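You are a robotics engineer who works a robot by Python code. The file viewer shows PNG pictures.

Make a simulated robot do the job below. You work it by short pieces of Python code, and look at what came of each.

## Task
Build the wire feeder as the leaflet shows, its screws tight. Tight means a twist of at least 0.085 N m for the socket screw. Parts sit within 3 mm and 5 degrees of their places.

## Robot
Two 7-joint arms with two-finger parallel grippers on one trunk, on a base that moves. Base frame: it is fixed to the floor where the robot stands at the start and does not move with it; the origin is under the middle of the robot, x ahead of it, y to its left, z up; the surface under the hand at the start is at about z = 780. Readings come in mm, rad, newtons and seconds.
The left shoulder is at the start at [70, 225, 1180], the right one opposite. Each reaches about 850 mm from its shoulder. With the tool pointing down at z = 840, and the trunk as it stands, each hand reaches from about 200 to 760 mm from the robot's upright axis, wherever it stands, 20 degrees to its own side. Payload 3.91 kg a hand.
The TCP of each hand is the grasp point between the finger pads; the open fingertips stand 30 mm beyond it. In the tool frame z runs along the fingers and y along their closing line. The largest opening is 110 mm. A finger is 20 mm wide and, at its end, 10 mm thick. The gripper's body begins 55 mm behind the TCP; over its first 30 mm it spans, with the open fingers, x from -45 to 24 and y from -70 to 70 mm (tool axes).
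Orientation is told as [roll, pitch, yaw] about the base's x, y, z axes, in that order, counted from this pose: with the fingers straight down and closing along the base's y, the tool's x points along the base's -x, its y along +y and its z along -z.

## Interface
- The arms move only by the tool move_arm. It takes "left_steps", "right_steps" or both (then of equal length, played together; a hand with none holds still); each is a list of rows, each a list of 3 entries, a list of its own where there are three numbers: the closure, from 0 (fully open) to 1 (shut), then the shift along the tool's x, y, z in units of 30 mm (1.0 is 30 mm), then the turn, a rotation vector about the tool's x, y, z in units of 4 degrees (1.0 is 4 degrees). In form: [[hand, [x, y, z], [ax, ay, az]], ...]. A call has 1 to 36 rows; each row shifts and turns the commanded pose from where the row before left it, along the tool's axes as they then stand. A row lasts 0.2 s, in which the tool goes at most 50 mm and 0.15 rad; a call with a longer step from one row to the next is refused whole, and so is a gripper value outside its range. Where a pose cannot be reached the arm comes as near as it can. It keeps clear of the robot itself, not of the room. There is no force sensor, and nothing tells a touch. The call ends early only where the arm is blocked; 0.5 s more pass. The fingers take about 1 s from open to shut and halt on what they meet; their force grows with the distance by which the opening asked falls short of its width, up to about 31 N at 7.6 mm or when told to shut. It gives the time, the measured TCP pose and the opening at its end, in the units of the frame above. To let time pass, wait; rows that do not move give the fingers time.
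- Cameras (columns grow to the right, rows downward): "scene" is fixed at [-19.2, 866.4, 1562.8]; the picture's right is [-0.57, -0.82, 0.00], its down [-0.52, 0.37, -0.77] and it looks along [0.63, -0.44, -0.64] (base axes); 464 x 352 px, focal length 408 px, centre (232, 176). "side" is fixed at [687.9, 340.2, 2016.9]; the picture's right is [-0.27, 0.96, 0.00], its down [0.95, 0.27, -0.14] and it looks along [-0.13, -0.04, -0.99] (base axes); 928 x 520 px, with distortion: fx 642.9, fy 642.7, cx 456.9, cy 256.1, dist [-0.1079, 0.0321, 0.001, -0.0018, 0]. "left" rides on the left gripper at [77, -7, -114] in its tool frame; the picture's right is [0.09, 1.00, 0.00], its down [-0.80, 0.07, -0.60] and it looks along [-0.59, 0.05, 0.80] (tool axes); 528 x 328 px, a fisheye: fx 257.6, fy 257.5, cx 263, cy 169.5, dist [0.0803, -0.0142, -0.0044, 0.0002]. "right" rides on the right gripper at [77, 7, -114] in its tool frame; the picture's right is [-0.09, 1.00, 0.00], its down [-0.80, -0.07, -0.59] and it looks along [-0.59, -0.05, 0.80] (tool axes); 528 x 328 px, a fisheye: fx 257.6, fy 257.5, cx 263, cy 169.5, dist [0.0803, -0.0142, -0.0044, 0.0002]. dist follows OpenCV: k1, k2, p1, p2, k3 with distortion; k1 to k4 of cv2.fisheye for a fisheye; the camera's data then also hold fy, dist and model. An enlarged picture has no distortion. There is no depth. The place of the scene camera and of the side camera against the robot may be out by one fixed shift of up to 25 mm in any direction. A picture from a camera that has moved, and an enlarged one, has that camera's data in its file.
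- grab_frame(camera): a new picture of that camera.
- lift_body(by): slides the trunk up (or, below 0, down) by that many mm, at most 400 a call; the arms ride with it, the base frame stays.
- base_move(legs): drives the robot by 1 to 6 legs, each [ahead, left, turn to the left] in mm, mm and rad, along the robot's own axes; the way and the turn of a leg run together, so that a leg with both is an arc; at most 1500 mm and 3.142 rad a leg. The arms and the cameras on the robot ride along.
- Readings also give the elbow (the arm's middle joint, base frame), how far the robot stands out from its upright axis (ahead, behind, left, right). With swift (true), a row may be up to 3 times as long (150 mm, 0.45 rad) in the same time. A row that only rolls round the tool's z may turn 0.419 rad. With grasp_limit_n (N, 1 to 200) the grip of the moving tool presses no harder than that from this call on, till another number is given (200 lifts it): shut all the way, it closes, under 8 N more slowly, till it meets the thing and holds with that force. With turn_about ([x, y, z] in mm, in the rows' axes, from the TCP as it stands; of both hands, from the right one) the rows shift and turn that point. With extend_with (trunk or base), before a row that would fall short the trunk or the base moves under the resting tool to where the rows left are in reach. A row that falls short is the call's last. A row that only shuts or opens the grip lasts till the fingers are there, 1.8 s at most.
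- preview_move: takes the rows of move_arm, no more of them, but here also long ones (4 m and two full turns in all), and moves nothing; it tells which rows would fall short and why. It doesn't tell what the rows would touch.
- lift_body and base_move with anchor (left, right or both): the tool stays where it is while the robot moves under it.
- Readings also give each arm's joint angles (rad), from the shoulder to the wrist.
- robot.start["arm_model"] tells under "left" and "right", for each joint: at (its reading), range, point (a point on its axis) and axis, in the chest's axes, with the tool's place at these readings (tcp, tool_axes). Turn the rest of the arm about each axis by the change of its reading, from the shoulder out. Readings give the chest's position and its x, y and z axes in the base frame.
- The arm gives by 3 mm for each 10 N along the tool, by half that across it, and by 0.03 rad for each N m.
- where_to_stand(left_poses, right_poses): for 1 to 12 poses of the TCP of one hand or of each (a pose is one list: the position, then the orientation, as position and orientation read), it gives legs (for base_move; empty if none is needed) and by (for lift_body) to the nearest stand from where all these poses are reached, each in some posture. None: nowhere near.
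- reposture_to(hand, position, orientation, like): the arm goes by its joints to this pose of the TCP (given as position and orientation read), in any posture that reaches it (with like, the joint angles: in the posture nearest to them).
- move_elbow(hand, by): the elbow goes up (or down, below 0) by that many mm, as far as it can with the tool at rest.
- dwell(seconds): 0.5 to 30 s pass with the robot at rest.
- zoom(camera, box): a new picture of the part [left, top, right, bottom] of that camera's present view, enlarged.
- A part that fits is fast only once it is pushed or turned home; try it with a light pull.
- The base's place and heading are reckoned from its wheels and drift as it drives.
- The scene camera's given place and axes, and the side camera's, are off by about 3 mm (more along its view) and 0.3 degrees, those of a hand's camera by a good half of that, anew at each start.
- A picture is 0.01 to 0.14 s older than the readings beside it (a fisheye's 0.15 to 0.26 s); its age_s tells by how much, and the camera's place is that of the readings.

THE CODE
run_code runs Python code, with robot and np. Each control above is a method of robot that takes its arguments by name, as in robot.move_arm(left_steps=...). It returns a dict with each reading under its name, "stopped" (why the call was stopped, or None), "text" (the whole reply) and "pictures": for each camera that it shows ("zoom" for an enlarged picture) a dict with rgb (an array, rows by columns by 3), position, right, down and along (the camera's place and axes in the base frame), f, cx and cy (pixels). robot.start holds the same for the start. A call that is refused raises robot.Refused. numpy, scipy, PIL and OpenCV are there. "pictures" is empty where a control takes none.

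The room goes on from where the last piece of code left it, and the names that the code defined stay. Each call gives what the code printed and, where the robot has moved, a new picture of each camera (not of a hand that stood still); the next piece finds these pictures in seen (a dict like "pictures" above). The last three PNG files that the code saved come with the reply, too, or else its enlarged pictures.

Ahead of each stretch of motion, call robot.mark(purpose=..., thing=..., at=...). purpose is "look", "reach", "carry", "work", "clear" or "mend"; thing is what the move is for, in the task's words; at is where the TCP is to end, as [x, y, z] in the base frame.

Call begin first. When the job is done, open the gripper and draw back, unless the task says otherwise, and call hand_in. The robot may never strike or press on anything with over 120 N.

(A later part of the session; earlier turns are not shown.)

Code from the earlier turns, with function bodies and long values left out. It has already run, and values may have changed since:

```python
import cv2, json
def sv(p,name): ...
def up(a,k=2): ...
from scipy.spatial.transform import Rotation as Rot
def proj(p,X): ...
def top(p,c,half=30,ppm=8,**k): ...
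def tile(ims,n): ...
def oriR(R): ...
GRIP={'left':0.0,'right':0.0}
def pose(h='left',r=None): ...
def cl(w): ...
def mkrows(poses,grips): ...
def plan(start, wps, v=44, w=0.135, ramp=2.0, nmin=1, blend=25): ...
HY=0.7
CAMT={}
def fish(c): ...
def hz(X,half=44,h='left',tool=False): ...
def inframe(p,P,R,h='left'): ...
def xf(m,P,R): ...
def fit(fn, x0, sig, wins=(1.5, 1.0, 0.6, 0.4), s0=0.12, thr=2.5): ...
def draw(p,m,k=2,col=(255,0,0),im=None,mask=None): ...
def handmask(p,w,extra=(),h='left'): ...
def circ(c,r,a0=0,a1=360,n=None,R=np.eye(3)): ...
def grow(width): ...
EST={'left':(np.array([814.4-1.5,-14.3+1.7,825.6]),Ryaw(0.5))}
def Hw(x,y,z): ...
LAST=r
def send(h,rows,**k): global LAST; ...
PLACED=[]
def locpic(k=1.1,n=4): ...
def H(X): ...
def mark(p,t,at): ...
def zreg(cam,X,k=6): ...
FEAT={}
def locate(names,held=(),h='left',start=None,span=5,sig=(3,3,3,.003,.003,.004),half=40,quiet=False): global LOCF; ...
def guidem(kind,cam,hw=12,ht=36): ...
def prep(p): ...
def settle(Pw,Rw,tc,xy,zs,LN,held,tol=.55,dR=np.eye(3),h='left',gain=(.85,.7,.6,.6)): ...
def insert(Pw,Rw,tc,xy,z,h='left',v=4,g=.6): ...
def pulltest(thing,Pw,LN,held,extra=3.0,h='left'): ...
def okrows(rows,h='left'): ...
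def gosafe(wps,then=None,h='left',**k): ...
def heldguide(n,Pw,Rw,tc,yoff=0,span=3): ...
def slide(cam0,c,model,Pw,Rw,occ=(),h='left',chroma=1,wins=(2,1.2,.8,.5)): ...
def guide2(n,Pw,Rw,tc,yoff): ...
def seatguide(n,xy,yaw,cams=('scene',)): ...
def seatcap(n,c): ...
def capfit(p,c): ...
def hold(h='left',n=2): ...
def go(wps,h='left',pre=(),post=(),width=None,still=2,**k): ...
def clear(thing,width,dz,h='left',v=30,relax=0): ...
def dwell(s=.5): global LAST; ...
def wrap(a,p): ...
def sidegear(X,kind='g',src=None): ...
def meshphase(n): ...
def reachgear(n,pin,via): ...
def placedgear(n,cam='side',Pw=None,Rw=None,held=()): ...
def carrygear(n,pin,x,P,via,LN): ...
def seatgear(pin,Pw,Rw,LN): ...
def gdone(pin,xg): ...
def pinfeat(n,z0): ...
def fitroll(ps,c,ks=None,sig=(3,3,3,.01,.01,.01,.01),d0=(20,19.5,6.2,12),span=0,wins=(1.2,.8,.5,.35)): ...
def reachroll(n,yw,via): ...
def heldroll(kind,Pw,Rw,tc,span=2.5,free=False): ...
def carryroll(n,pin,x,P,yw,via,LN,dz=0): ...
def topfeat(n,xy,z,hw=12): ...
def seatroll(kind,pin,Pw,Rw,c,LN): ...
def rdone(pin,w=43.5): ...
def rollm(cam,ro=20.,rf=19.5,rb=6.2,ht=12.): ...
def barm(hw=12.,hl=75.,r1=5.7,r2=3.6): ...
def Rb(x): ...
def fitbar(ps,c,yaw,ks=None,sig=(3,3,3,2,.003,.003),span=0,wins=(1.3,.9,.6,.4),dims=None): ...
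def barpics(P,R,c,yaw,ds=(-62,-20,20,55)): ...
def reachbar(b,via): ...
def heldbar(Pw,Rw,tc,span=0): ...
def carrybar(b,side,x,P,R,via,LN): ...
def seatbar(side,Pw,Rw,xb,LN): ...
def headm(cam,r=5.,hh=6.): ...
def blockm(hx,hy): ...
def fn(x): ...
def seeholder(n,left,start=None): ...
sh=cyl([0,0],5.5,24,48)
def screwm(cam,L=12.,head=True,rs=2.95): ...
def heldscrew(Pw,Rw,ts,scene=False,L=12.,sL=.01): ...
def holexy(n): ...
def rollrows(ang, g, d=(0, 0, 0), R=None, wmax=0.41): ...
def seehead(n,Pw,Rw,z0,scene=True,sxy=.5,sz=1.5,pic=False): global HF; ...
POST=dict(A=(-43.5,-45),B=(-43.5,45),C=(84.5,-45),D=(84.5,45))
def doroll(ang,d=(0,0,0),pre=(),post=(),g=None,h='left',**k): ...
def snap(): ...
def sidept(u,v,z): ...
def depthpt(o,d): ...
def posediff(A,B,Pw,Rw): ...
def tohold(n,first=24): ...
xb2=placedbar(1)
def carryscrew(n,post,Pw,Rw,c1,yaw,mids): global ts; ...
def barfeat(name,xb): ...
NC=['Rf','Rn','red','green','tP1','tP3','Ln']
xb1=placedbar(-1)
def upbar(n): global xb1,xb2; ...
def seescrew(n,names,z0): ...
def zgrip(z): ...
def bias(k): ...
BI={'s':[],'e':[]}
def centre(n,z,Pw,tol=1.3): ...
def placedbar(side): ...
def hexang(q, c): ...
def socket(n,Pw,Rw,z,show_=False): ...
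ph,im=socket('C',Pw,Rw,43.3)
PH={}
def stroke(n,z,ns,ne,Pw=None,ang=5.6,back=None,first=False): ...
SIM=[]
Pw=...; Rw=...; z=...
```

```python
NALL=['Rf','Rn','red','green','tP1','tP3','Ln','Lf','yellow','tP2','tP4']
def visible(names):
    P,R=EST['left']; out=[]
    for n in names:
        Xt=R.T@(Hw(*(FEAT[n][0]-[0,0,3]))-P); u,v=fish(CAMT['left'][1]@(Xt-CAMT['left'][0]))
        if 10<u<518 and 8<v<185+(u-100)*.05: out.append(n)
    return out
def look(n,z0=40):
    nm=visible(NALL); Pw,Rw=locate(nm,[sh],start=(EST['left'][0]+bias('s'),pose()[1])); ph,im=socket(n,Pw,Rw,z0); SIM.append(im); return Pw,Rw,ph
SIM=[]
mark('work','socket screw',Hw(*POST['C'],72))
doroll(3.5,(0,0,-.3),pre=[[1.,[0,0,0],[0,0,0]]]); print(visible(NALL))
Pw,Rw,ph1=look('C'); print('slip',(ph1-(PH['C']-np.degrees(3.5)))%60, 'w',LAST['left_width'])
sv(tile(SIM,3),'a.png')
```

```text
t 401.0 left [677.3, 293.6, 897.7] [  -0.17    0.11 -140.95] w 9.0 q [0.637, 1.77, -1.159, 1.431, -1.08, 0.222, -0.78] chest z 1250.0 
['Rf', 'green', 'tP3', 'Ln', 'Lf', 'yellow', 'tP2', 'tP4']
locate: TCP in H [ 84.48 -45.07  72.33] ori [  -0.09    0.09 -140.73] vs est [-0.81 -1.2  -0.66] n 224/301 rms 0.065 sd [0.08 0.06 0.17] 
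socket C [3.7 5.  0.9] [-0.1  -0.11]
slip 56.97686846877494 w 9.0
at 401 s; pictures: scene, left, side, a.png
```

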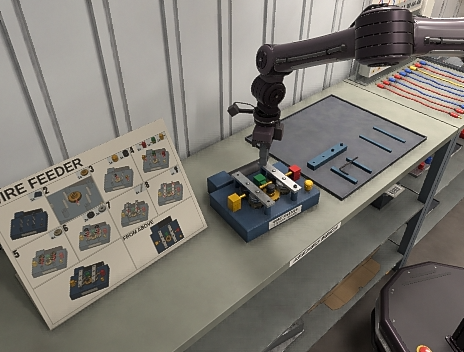

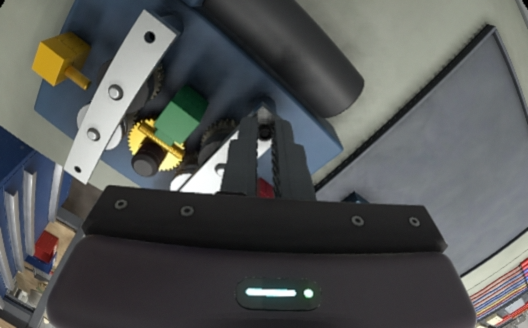

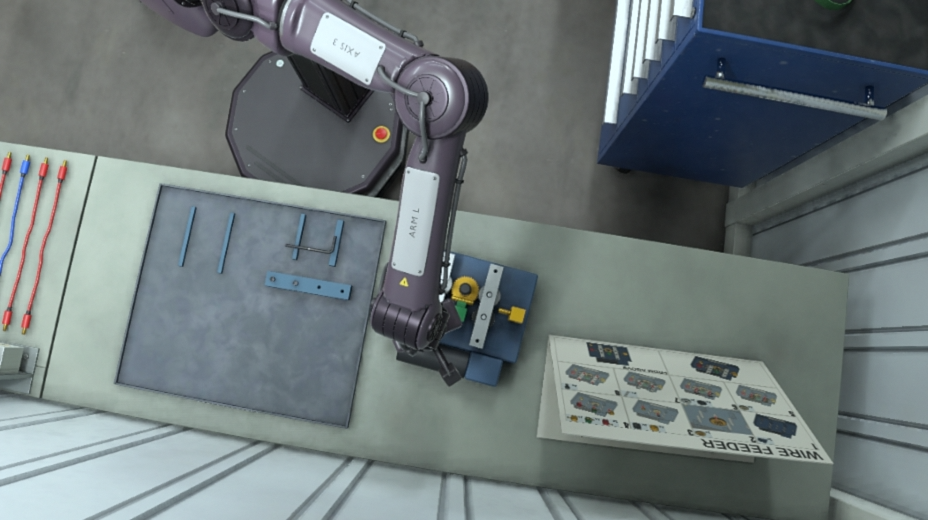

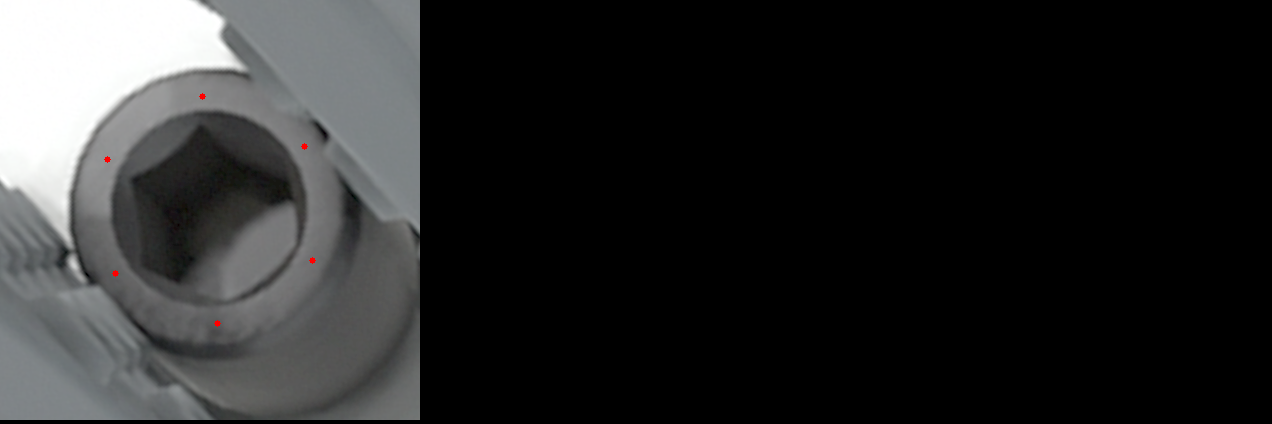

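```python
def slowroll(ang,w=.14,h='left',still=2,pre=(),d=(0,0,0)):
    P,R=EST[h]; n=int(np.ceil(abs(ang)/w)); g=pre[-1][0] if len(pre) else GRIP[h]
    ps=[(P+np.array(d)*i/n,R@Rot.from_rotvec([0,0,ang*i/n]).as_matrix()) for i in range(n+1)]
    send(h,list(pre)+mkrows(ps,[g]*n)+[[g,[0,0,0],[0,0,0]]]*still); EST[h]=ps[-1]
slowroll(.6)
Pw,Rw,ph2=look('C'); print('screw turned by',(ph1-ph2+10)%60-10,'of 34.4; w',LAST['left_width'], 'cmd yaw',np.degrees(oriR(EST['left'][1]))[2])
SA=snap(); sv(tile(SIM,3),'a.png')
```

```text
t 402.5 left [676.9, 294.2, 896.5] [   0.23   -0.29 -175.15] w 8.4 q [0.555, 1.768, -1.096, 1.419, -1.068, 0.248, -1.377] chest z 1250.4 
locate: TCP in H [ 84.66 -44.78  72.4 ] ori [   0.32   -0.24 -174.99] vs est [-0.63 -0.9  -0.59] n 160/222 rms 0.056 sd [0.13 0.08 0.27] 
socket C [59.9 55.   0.7] [-0.15 -0.02]
screw turned by 3.8841566923718958 of 34.4; w 8.4 cmd yaw -174.9126960036375
at 403 s; pictures: scene, left, side, a.png
```

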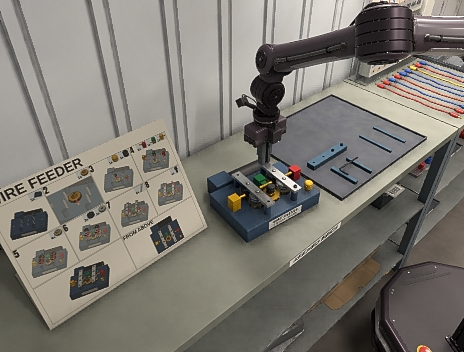

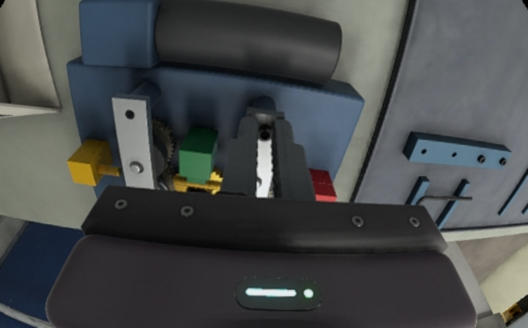

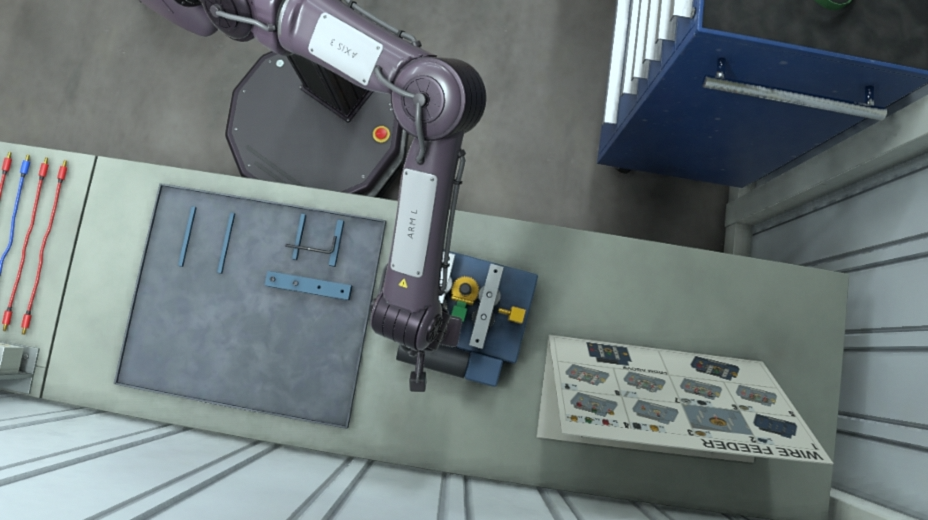

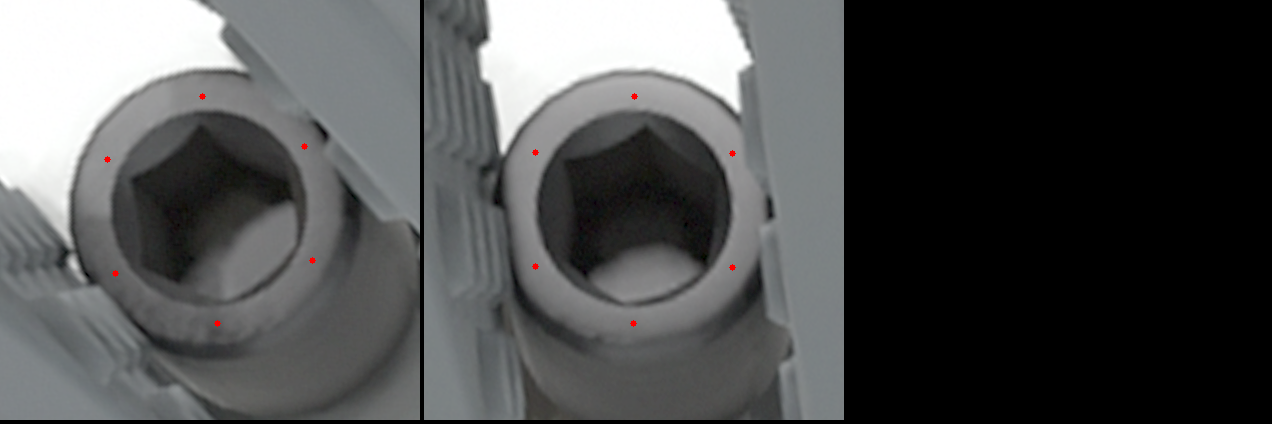

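```python
slowroll(.7)
Pw,Rw,ph3=look('C'); print('screw turned by',(ph2-ph3+10)%60-10,'of 40; w',LAST['left_width'], 'cmd yaw',np.degrees(oriR(EST['left'][1]))[2])
SA=snap(); sv(tile(SIM,3),'a.png')
```

```text
t 404.0 left [677.6, 293.5, 898.4] [ -0.17   0.06 144.61] w 7.9 q [0.508, 1.78, -1.066, 1.435, -1.042, 0.251, -2.059] chest z 1250.5 
locate: TCP in H [ 85.15 -45.9   73.03] ori [ -0.18   0.04 144.89] vs est [-0.13 -2.01  0.04] n 73/95 rms 0.054 sd [0.14 0.23 0.15] 
socket C [27.9 28.   1.2] [ 0.03 -0.31]
screw turned by 31.942657474380624 of 40; w 7.9 cmd yaw 144.98025833720507
at 404 s; pictures: scene, left, side, a.png
```

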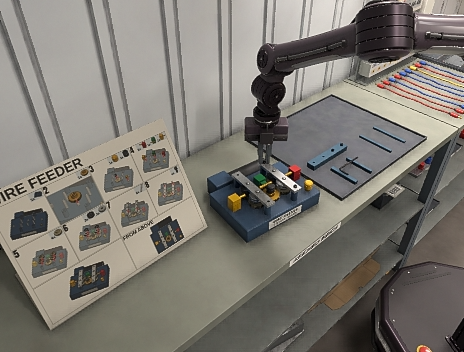

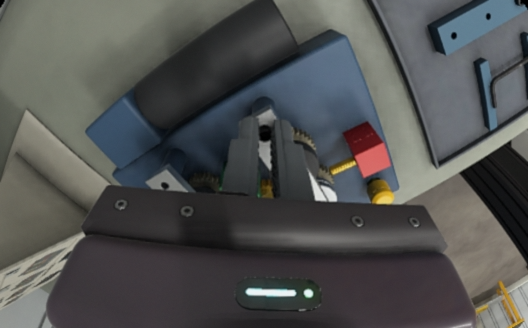

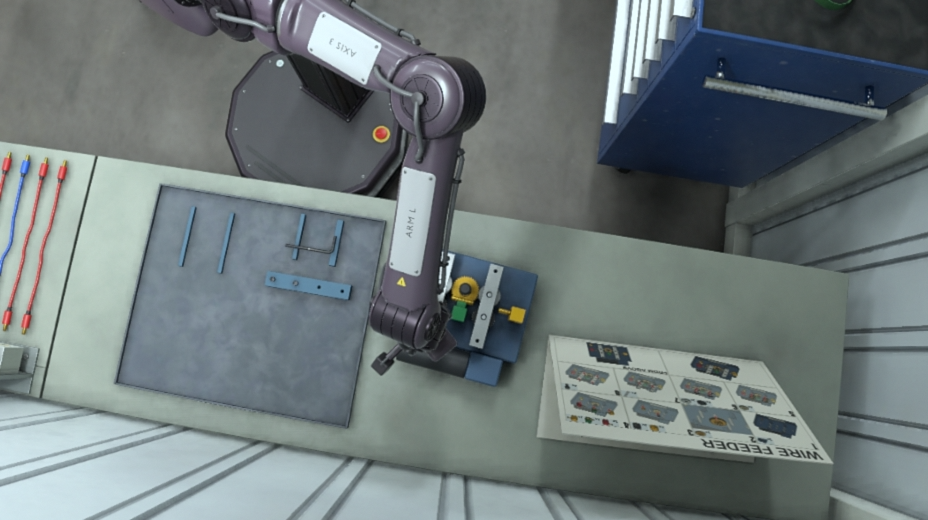

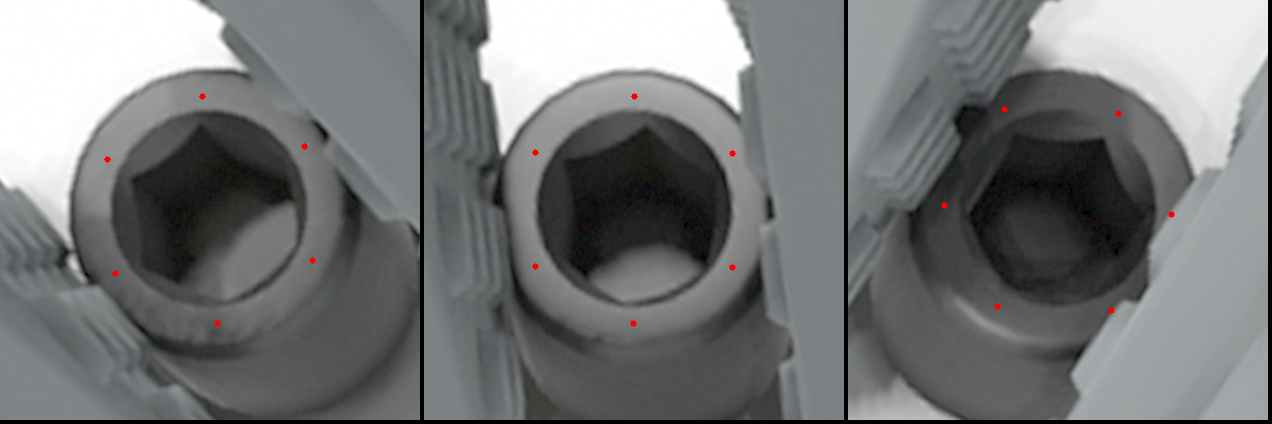

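```python
slowroll(.77)
Pw,Rw,ph4=look('C'); print('screw turned by',(ph3-ph4+10)%60-10,'of 44; w',LAST['left_width'], 'cmd yaw',np.degrees(oriR(EST['left'][1]))[2])
SA=snap(); pa=hz([0,0,25],16,tool=True); sv(tile(SIM,4),'a.png'); sv(up(pa['rgb'],1.5),'b.png')
```

```text
t 405.7 left [677.2, 293.2, 898.4] [  0.11  -0.17 100.55] w 7.9 q [0.389, 1.799, -0.988, 1.445, -1.005, 0.276, -2.8] chest z 1250.5 
locate: TCP in H [ 84.76 -45.89  72.82] ori [  0.14  -0.17 101.05] vs est [-0.52 -2.01 -0.17] n 95/133 rms 0.061 sd [0.13 0.13 0.22] 
socket C [44.6 45.   1.3] [ 0.04 -0.12]
screw turned by 43.34768765194515 of 44; w 7.9 cmd yaw 100.86250811213193
at 406 s; pictures: scene, left, side, a.png, b.png
```

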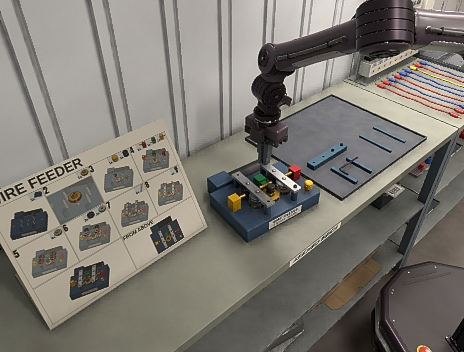

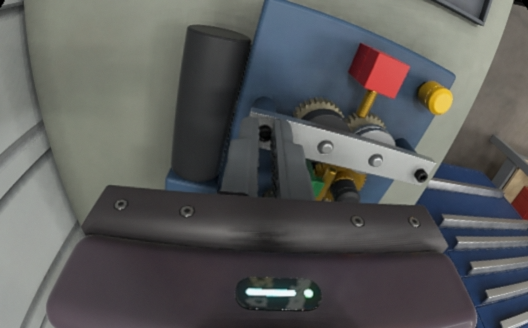

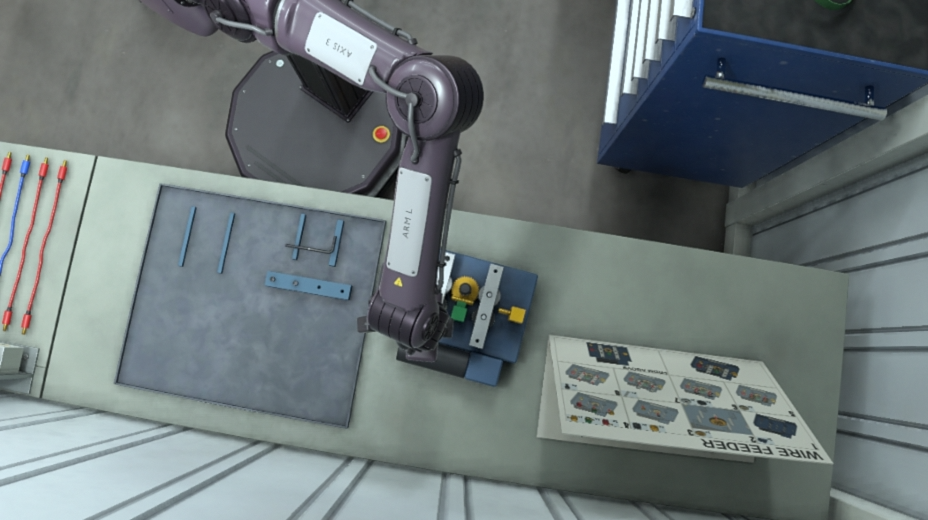

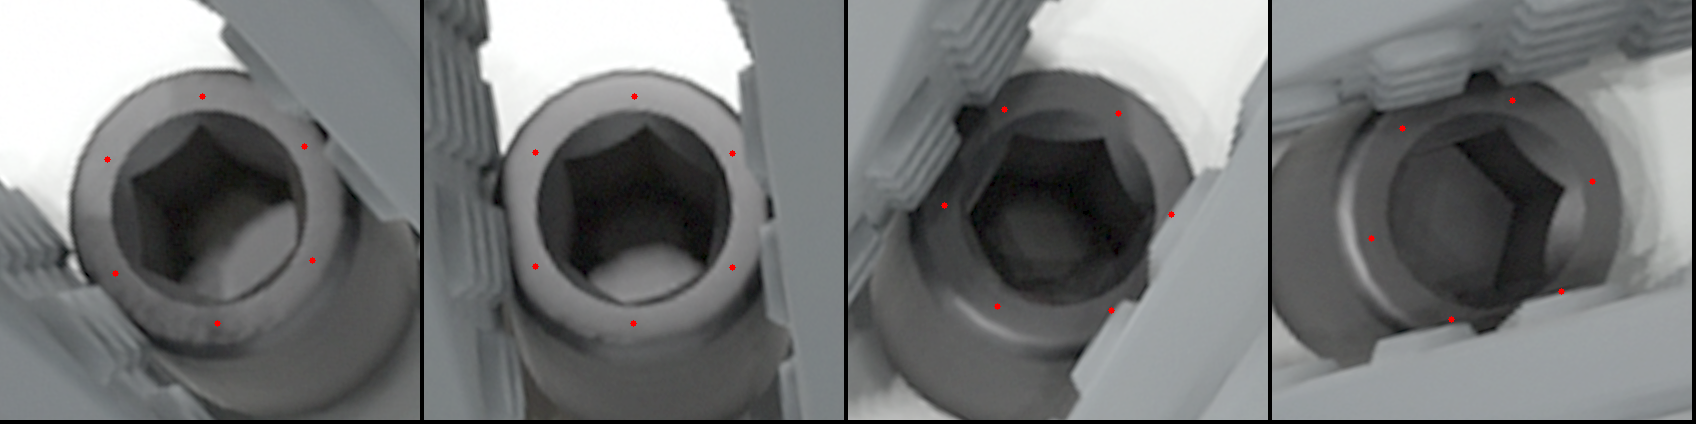

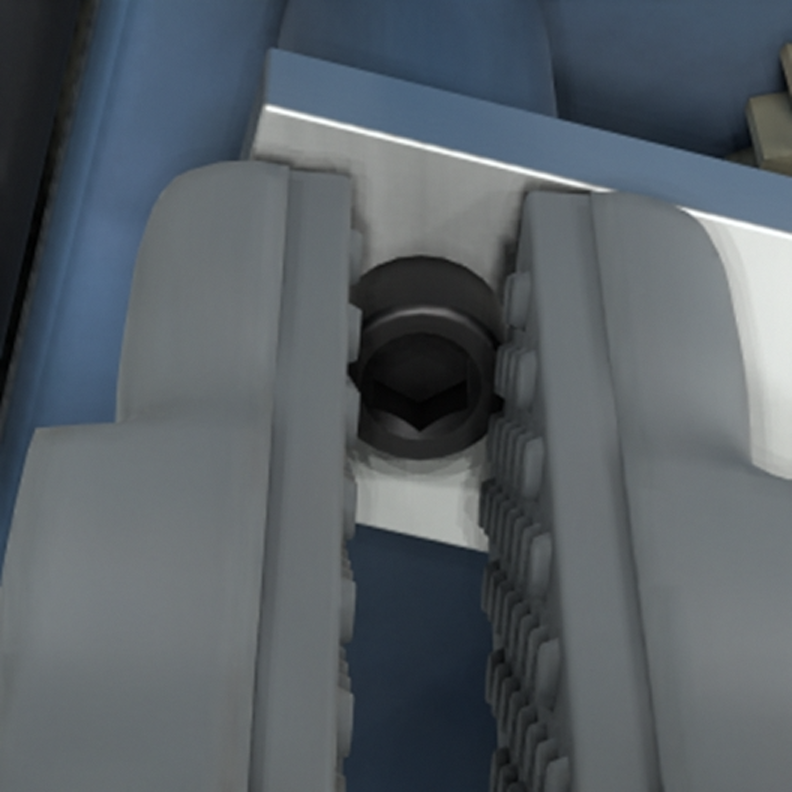

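```python
send('left',grow(20)); SB=snap(); posediff(SA,SB,Pw,Rw)
Pw,Rw,zm_=seescrew('C',NC,40); BI['e'].append(Pw-EST['left'][0]); ph5,im=socket('C',Pw,Rw,40); pb=hz([0,0,25],16,tool=True)
sv(tile([up(pb['rgb'],1.5),im],2),'b.png')
```

```text
t 406.7 left [677.7, 294.1, 897.2] [  0.17  -0.17 100.55] w 19.9 q [0.387, 1.798, -0.988, 1.445, -1.005, 0.276, -2.801] chest z 1250.3 
hand moved (tool axes) [-0.68 -0.3   1.65] mm [ 0.096 -0.14   0.637] deg; n 70 med px 0.75 sd 0.0053 => twist 0.371 N m
placed bar [ 20.99 -44.8   40.05] 0.71 306 0.115
locate: TCP in H [ 85.24 -45.01  71.45] ori [  0.11  -0.12 100.47] vs est [-0.05 -1.12 -1.54] n 112/140 rms 0.061 sd [0.14 0.14 0.2 ] 
head C underside at [ 84.62 -44.97  40.04] 38 0.075 [0.07 0.1  0.22]
socket C [44.2 43.   1.7] [0.27 0.06]
at 407 s; pictures: scene, left, side, b.png
```

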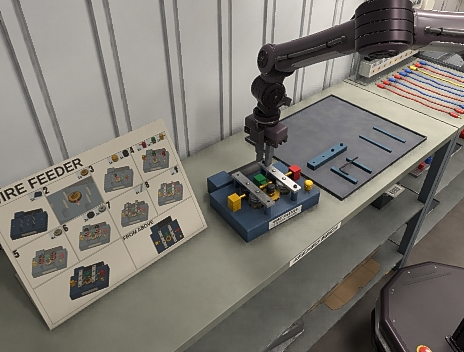

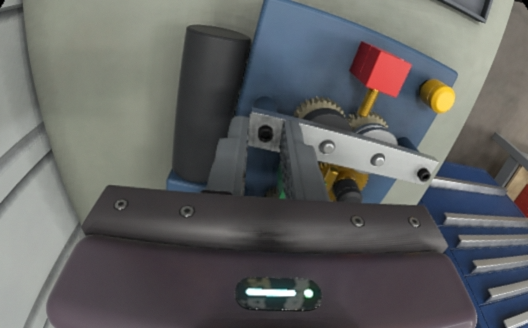

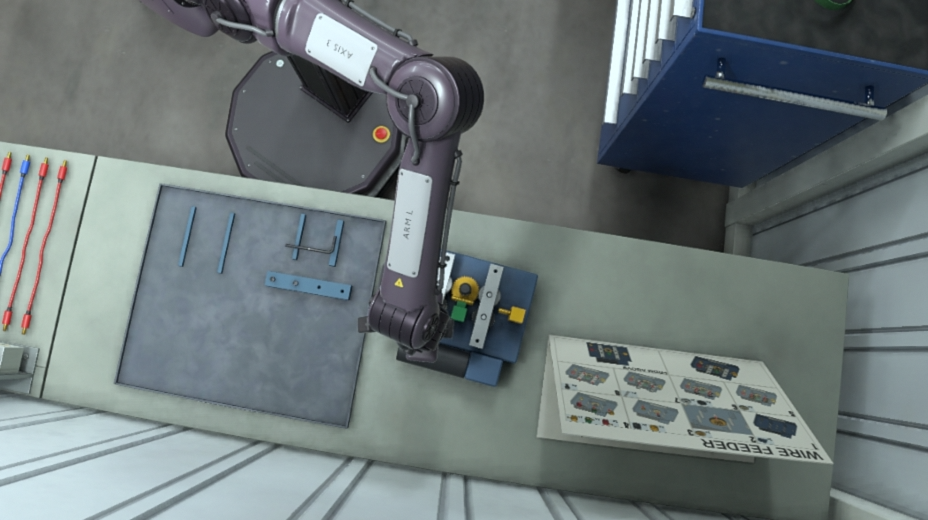

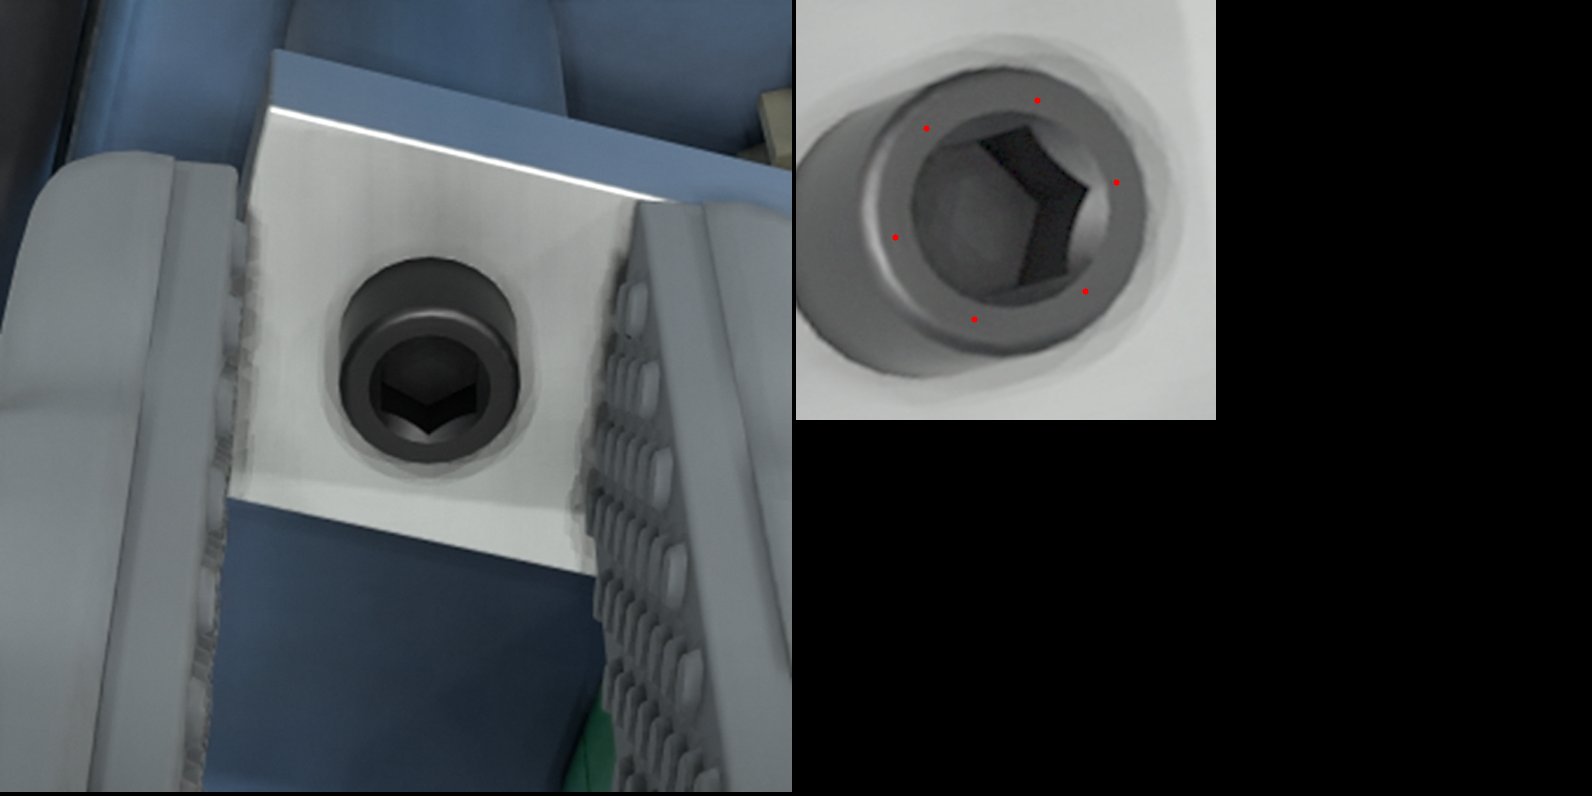

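```python
TQ={'C':.35}
def hop(n,z,yaw_roll,lift=11):
    # from one screw to the next on the same bar: up, across, roll, down
    P,R=EST['left']; b=bias('e'); tg=Hw(*POST[n],zgrip(z)); mark('reach','socket screw',tg); tg=tg-b; g=GRIP['left']
    R1=R@Rot.from_rotvec([0,0,-.75]).as_matrix(); up_=np.array([0,0,lift+2.])
    ps=plan((P,R),[(P+up_,R@Rot.from_rotvec([0,0,-.1]).as_matrix()),(tg+up_,R1)],blend=6,ramp=1.2,w=.145,v=34); rows=mkrows(ps,[g]*(len(ps)-1))
    rest=yaw_roll+.75; m=int(np.ceil((abs(rest)-.14)/.41)); rows+=[[g,[0,0,0],[0,0,float(np.degrees((rest+.14)/m)/4)]]]*m+[[g,[0,0,0],[0,0,float(np.degrees(-.14)/4)]]]
    assert okrows(rows); send('left',rows+hold()); EST['left']=(tg+up_,R@Rot.from_rotvec([0,0,yaw_roll]).as_matrix())
hop('A',40.85,-5.68)
NA=['Rn','red','tP1','tP3','Rf']; INS={'A','C'}
upbar('A'); Pw,Rw=locate(NA,[sh]); zz=seehead('A',Pw,Rw,40.85,scene=False,sxy=.1,sz=.8); PH['A'],im=socket('A',Pw,Rw,40.85)
seehead('C',None,None,40,sxy=.05); print(LAST['text'].split('\n')[11])
sv(tile([locpic(.8,5)],1),'a.png')
```

```text
t 411.3 left [547.5, 291.6, 911.0] [ 0.06  0.   66.46] w 19.9 q [1.41, 2.161, -1.787, 1.794, -1.208, 0.009, 2.707] chest z 1258.3 
placed bar [ 21.18 -44.81  40.05] 0.72 354 0.106
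locate: TCP in H [-44.34 -45.33  85.28] ori [ 0.1  -0.07 66.51] vs est [-1.29 -1.72 -1.03] n 114/140 rms 0.046 sd [0.09 0.16 0.22] 
head A underside at [-43.51 -45.01  40.43] 38 0.06 [0.07 0.1  0.22]
socket A [34.1 35.   1.6] [-0.14 -0.22]
head C underside at [ 84.5  -45.    39.77] 45 0.096 [0.05 0.05 0.1 ]
left joints allow a turn about the tool's z of: [6.283, -0.349]
at 411 s; pictures: scene, left, side, a.png
```

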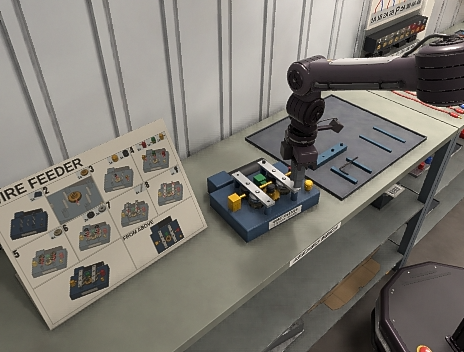

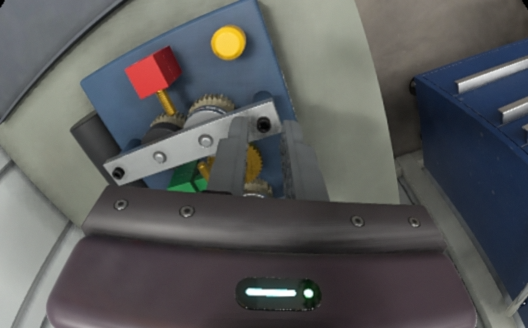

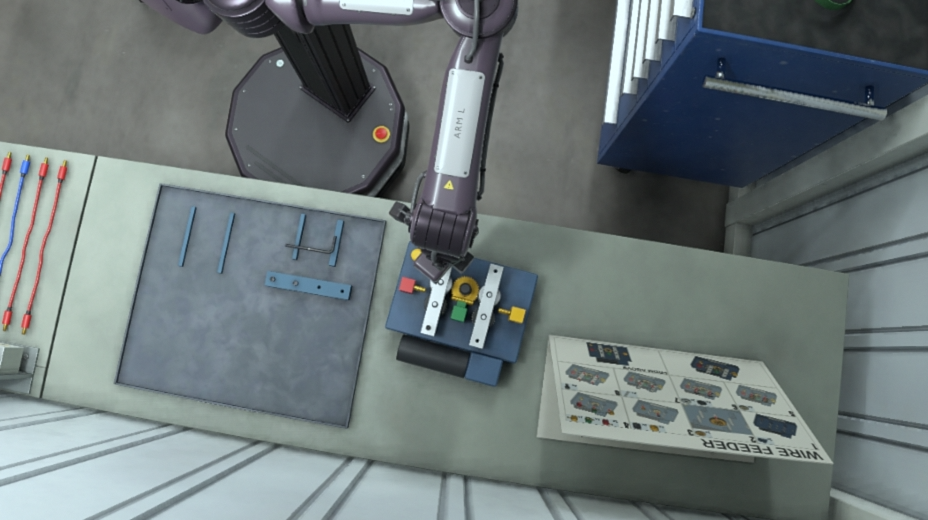

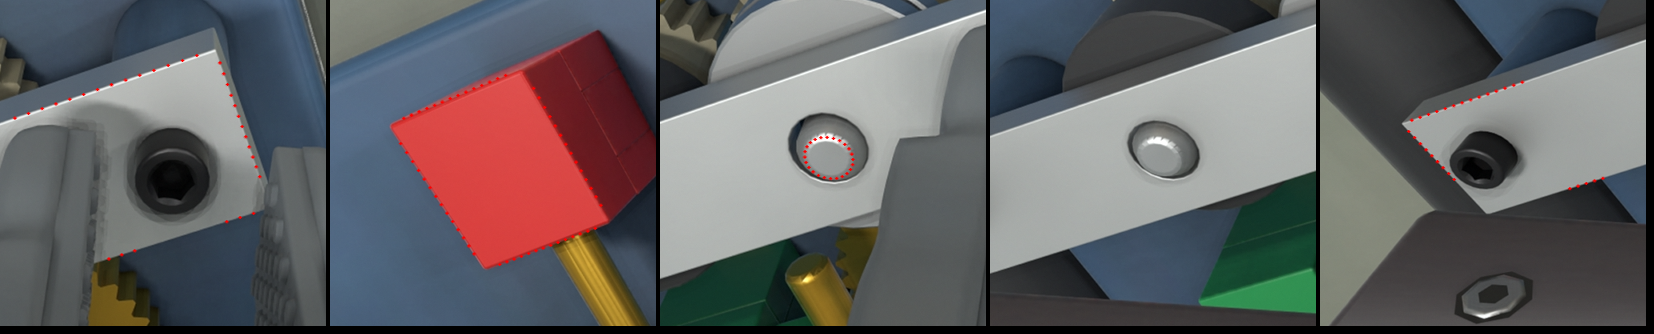

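```python
def tighten(n,names,ang,fast,pre=(),d=(0,0,0),z0=40):
    # grip, turn by ang (the first 'fast' rad briskly), look, let go, and read the twist from the wrist's spring-back
    P,R=EST['left']; mark('work','socket screw',Hw(*POST[n],72)); rows=list(pre)+[[1.,[0,0,0],[0,0,0]]]; Rc=R
    if fast>0:
        r_,Rc=rollrows(fast,1.,d,R); rows+=r_; P=P+np.array(d,float)
    m=int(np.ceil((ang-fast)/.145)); rows+=[[1.,[0,0,0],[0,0,float(np.degrees((ang-fast)/m)/4)]]]*m
    send('left',rows+[[1.,[0,0,0],[0,0,0]]]*2); EST['left']=(P,R@Rot.from_rotvec([0,0,ang]).as_matrix())
    nm=names or visible(NALL)
    Pw,Rw=locate(nm,[sh],start=(EST['left'][0]+bias('e'),pose()[1])); y0=np.degrees(oriR(Rw))[2]; p0,im=socket(n,Pw,Rw,z0); SIM.append(im); A=snap(); w=LAST['left_width']
    send('left',grow(20)); B=snap(); x=posediff(A,B,Pw,Rw)
    Pw,Rw,zm_=seescrew(n,nm,z0); ph,im=socket(n,Pw,Rw,z0); SIM.append(im); BI['e'].append(Pw-EST['left'][0])
    print('== twist %.3f (landmarks %.3f), width %.1f, slip mod 60 %.1f, head %.2f'%(x[5]/.03,np.radians((y0-np.degrees(oriR(Rw))[2]+180)%360-180)/.03,w,(ph-(PH[n]-np.degrees(ang))+10)%60-10,zm_)); PH[n]=ph
    return Pw,Rw,x[5]/.03
BIC=BI; BI={'s':[Pw-EST['left'][0]],'e':[]}; SYS=np.array([-1.,-1.3,1.])
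go([(Hw(*POST['A'],72.4)-bias('s'),EST['left'][1])],v=7,ramp=1.2,still=1)
Pw,Rw=locate(NA,[sh]); BI['s'].append(Pw-EST['left'][0]); SIM=[]
pre=centre('A',40.85,Pw)
Pw,Rw,tq=tighten('A',NA+['green'],5.6,4.4,pre,d=Hw(*POST['A'],72)-bias('e')-EST['left'][0])
sv(tile(SIM,2),'a.png')
```

```text
t 412.7 left [548.4, 292.1, 897.8] [ 0.06 -0.06 66.23] w 19.9 q [1.41, 2.145, -1.829, 1.782, -1.168, 0.003, 2.705] chest z 1258.2 
   reading-est [-0.8 -4.   0.4] [ 0.08  0.03 -0.07]
locate: TCP in H [-45.03 -44.98  73.  ] ori [ 0.08 -0.08 66.22] vs est [-2.82 -1.72 -0.44] n 96/127 rms 0.048 sd [0.09 0.15 0.21] 
   centring by [ 1.15  0.   -0.45]
t 418.4 left [549.0, 291.1, 896.5] [  0.46   0.   104.97] w 8.7 q [0.459, 2.107, -1.433, 1.841, -0.602, 0.258, -2.616] chest z 1259.6 
locate: TCP in H [-43.68 -45.12  71.48] ori [  0.35   0.   105.4 ] vs est [-3.23 -3.15 -0.26] n 140/174 rms 0.054 sd [0.08 0.12 0.29] 
socket A [25.6 26.   1.2] [-0.39 -0.07]
t 419.5 left [551.0, 293.6, 897.6] [ -0.17   0.   105.08] w 19.9 q [0.461, 2.112, -1.436, 1.841, -0.593, 0.258, -2.615] chest z 1260.3 
hand moved (tool axes) [-0.84 -3.63 -0.48] mm [0.424 0.297 0.204] deg; n 103 med px 1.95 sd 0.0057 => twist 0.119 N m
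placed bar [ 21.17 -44.81  40.05] 0.73 321 0.11
locate: TCP in H [-40.31 -43.1   71.21] ori [ -0.18   0.19 105.17] vs est [ 0.12 -1.08 -0.52] n 140/180 rms 0.052 sd [0.08 0.11 0.27] 
head A underside at [-43.58 -45.04  39.92] 33 0.077 [0.08 0.09 0.23]
socket A [25.7 26.   1.1] [-0.2  -0.21]
== twist 0.119 (landmarks 0.131), width 8.7, slip mod 60 12.5, head 39.92
at 420 s; pictures: scene, left, side, a.png
```

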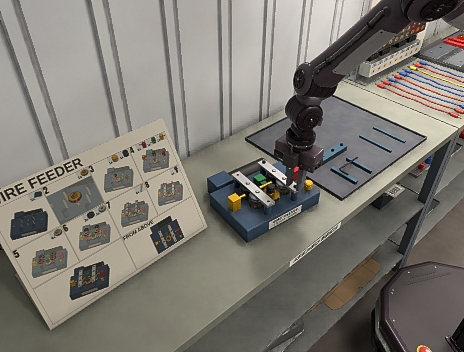

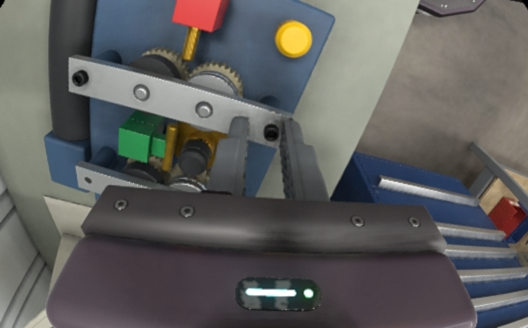

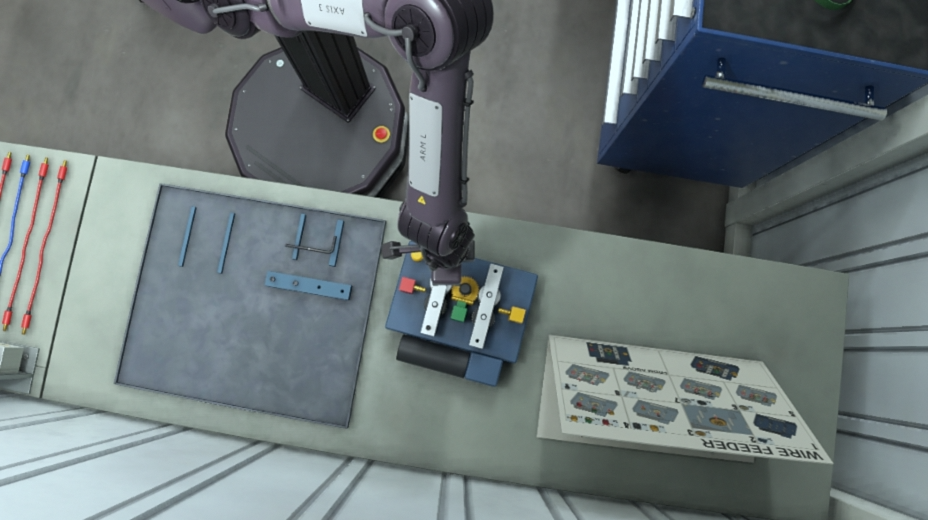

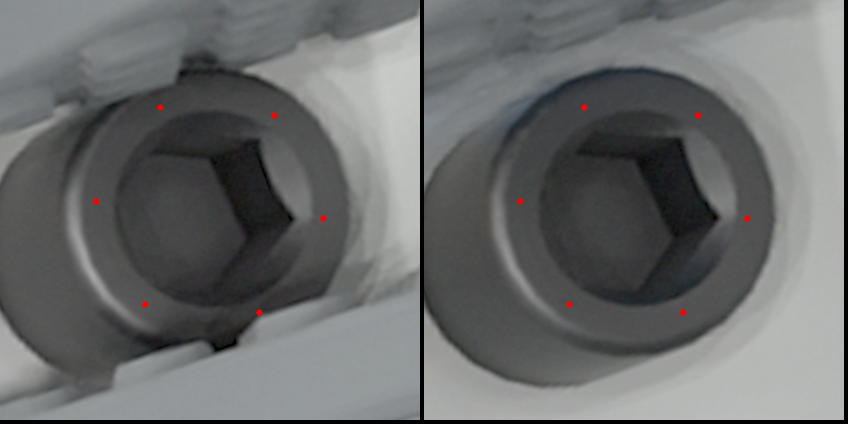

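```python
SYS=np.zeros(3)
def bias(k):
    a=np.array(BI[k]).reshape(-1,3); b=np.array(BI['e' if k=='s' else 's']).reshape(-1,3)
    if len(a)+len(b)==0: return np.zeros(3)
    return (a.sum(0)+.5*b.sum(0))/(len(a)+.5*len(b))
mark('work','socket screw',Hw(*POST['A'],72.2))
doroll(-1.45,Hw(*POST['A'],72.3)-bias('e')-EST['left'][0])
nm=visible(NALL); print(nm); Pw,Rw=locate(nm,[sh],start=(EST['left'][0]+bias('e'),pose()[1])); BI['e'].append(Pw-EST['left'][0])
print('screw in tool',(Rw.T@(Hw(*POST['A'],43)-Pw)).round(2)); sv(locpic(.8,5),'a.png')
```

```text
t 421.2 left [548.6, 292.2, 897.8] [   0.34   -0.11 -171.54] w 19.9 q [0.737, 2.105, -1.555, 1.833, -0.766, 0.208, -1.253] chest z 1257.8 
['Rn', 'red', 'tP1', 'Ln', 'tP2']
locate: TCP in H [-43.19 -44.05  72.83] ori [   0.33   -0.08 -171.84] vs est [-0.67 -0.45 -0.1 ] n 120/145 rms 0.053 sd [0.12 0.13 0.11] 
screw in tool [-0.38  0.73 29.83]
at 421 s; pictures: scene, left, side, a.png
```

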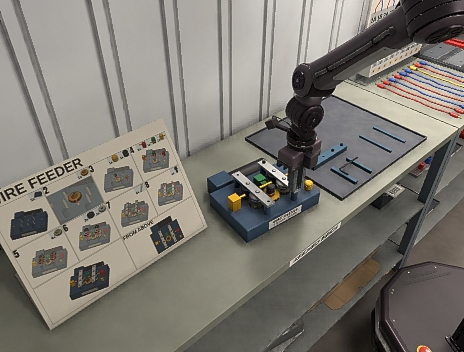

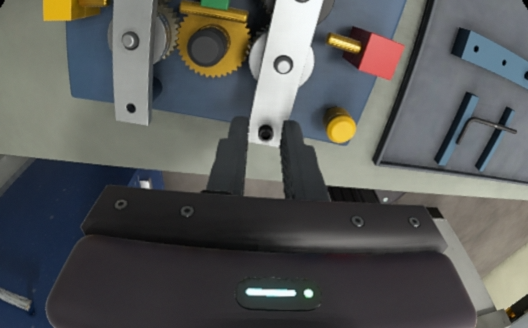

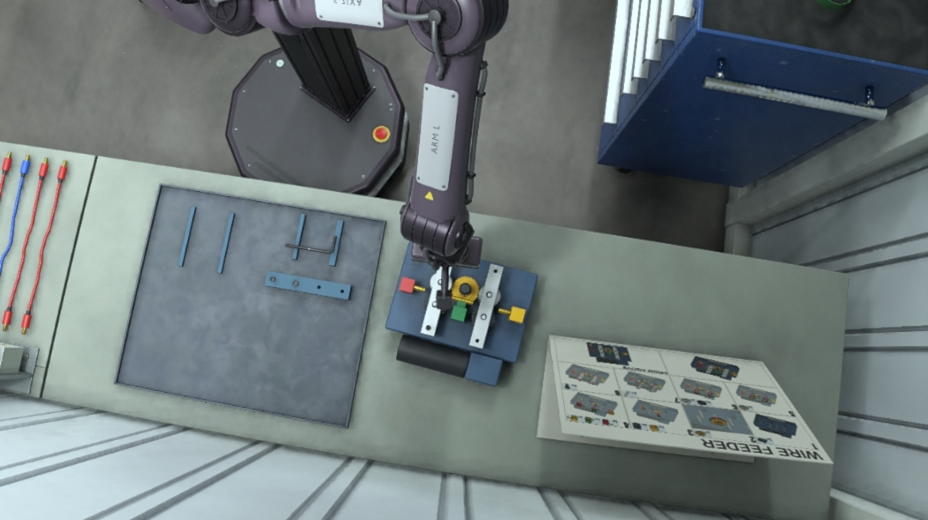

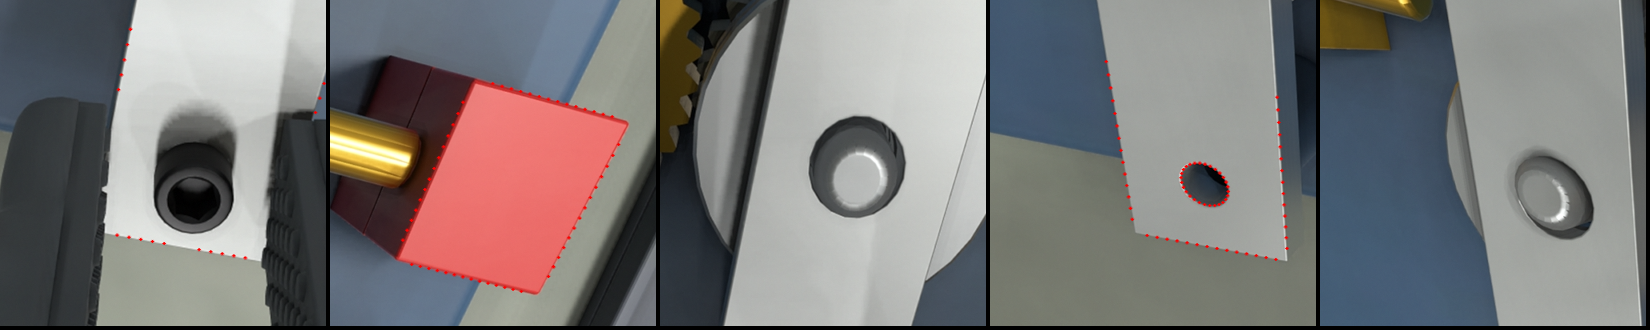

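```python
for o in PLACED:
    if 'Rn' in o[1]: o[1].extend(['tP1','tP3'])
    elif 'Ln' in o[1]: o[1].extend(['tP2','tP4'])
    elif o[1][0] in('P1','P2','P3','P4'): o[1].append('t'+o[1][0])
SIM=[]
Pw,Rw,tq=tighten('A',None,1.2,0)
sv(tile(SIM,2),'a.png')
```

```text
t 424.2 left [548.9, 292.1, 898.1] [  0.06   0.06 119.58] w 8.7 q [0.49, 2.112, -1.449, 1.847, -0.616, 0.253, -2.372] chest z 1259.5 
locate: TCP in H [-43.82 -44.66  72.53] ori [  0.02   0.35 119.65] vs est [-1.29 -1.06 -0.4 ] n 192/258 rms 0.057 sd [0.12 0.13 0.3 ] 
socket A [33.5 34.   0.9] [-0.02 -0.13]
t 425.1 left [551.1, 291.9, 897.5] [  0.17   0.06 119.46] w 19.5 q [0.49, 2.112, -1.447, 1.845, -0.618, 0.255, -2.374] chest z 1259.7 
hand moved (tool axes) [ 0.28 -1.83  0.37] mm [ 0.158 -0.153  0.331] deg; n 137 med px 1.35 sd 0.0078 => twist 0.193 N m
placed bar [ 21.17 -44.8   40.05] 0.72 344 0.108
locate: TCP in H [-41.91 -44.1   72.5 ] ori [ -0.02   0.14 119.31] vs est [ 0.61 -0.48 -0.43] n 201/264 rms 0.062 sd [0.11 0.11 0.2 ] 
head A underside at [-43.52 -45.    40.08] 38 0.059 [0.08 0.08 0.21]
socket A [34.6 34.   1. ] [-0.1  -0.05]
== twist 0.193 (landmarks 0.197), width 8.7, slip mod 60 17.6, head 40.08
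at 425 s; pictures: scene, left, side, a.png
```

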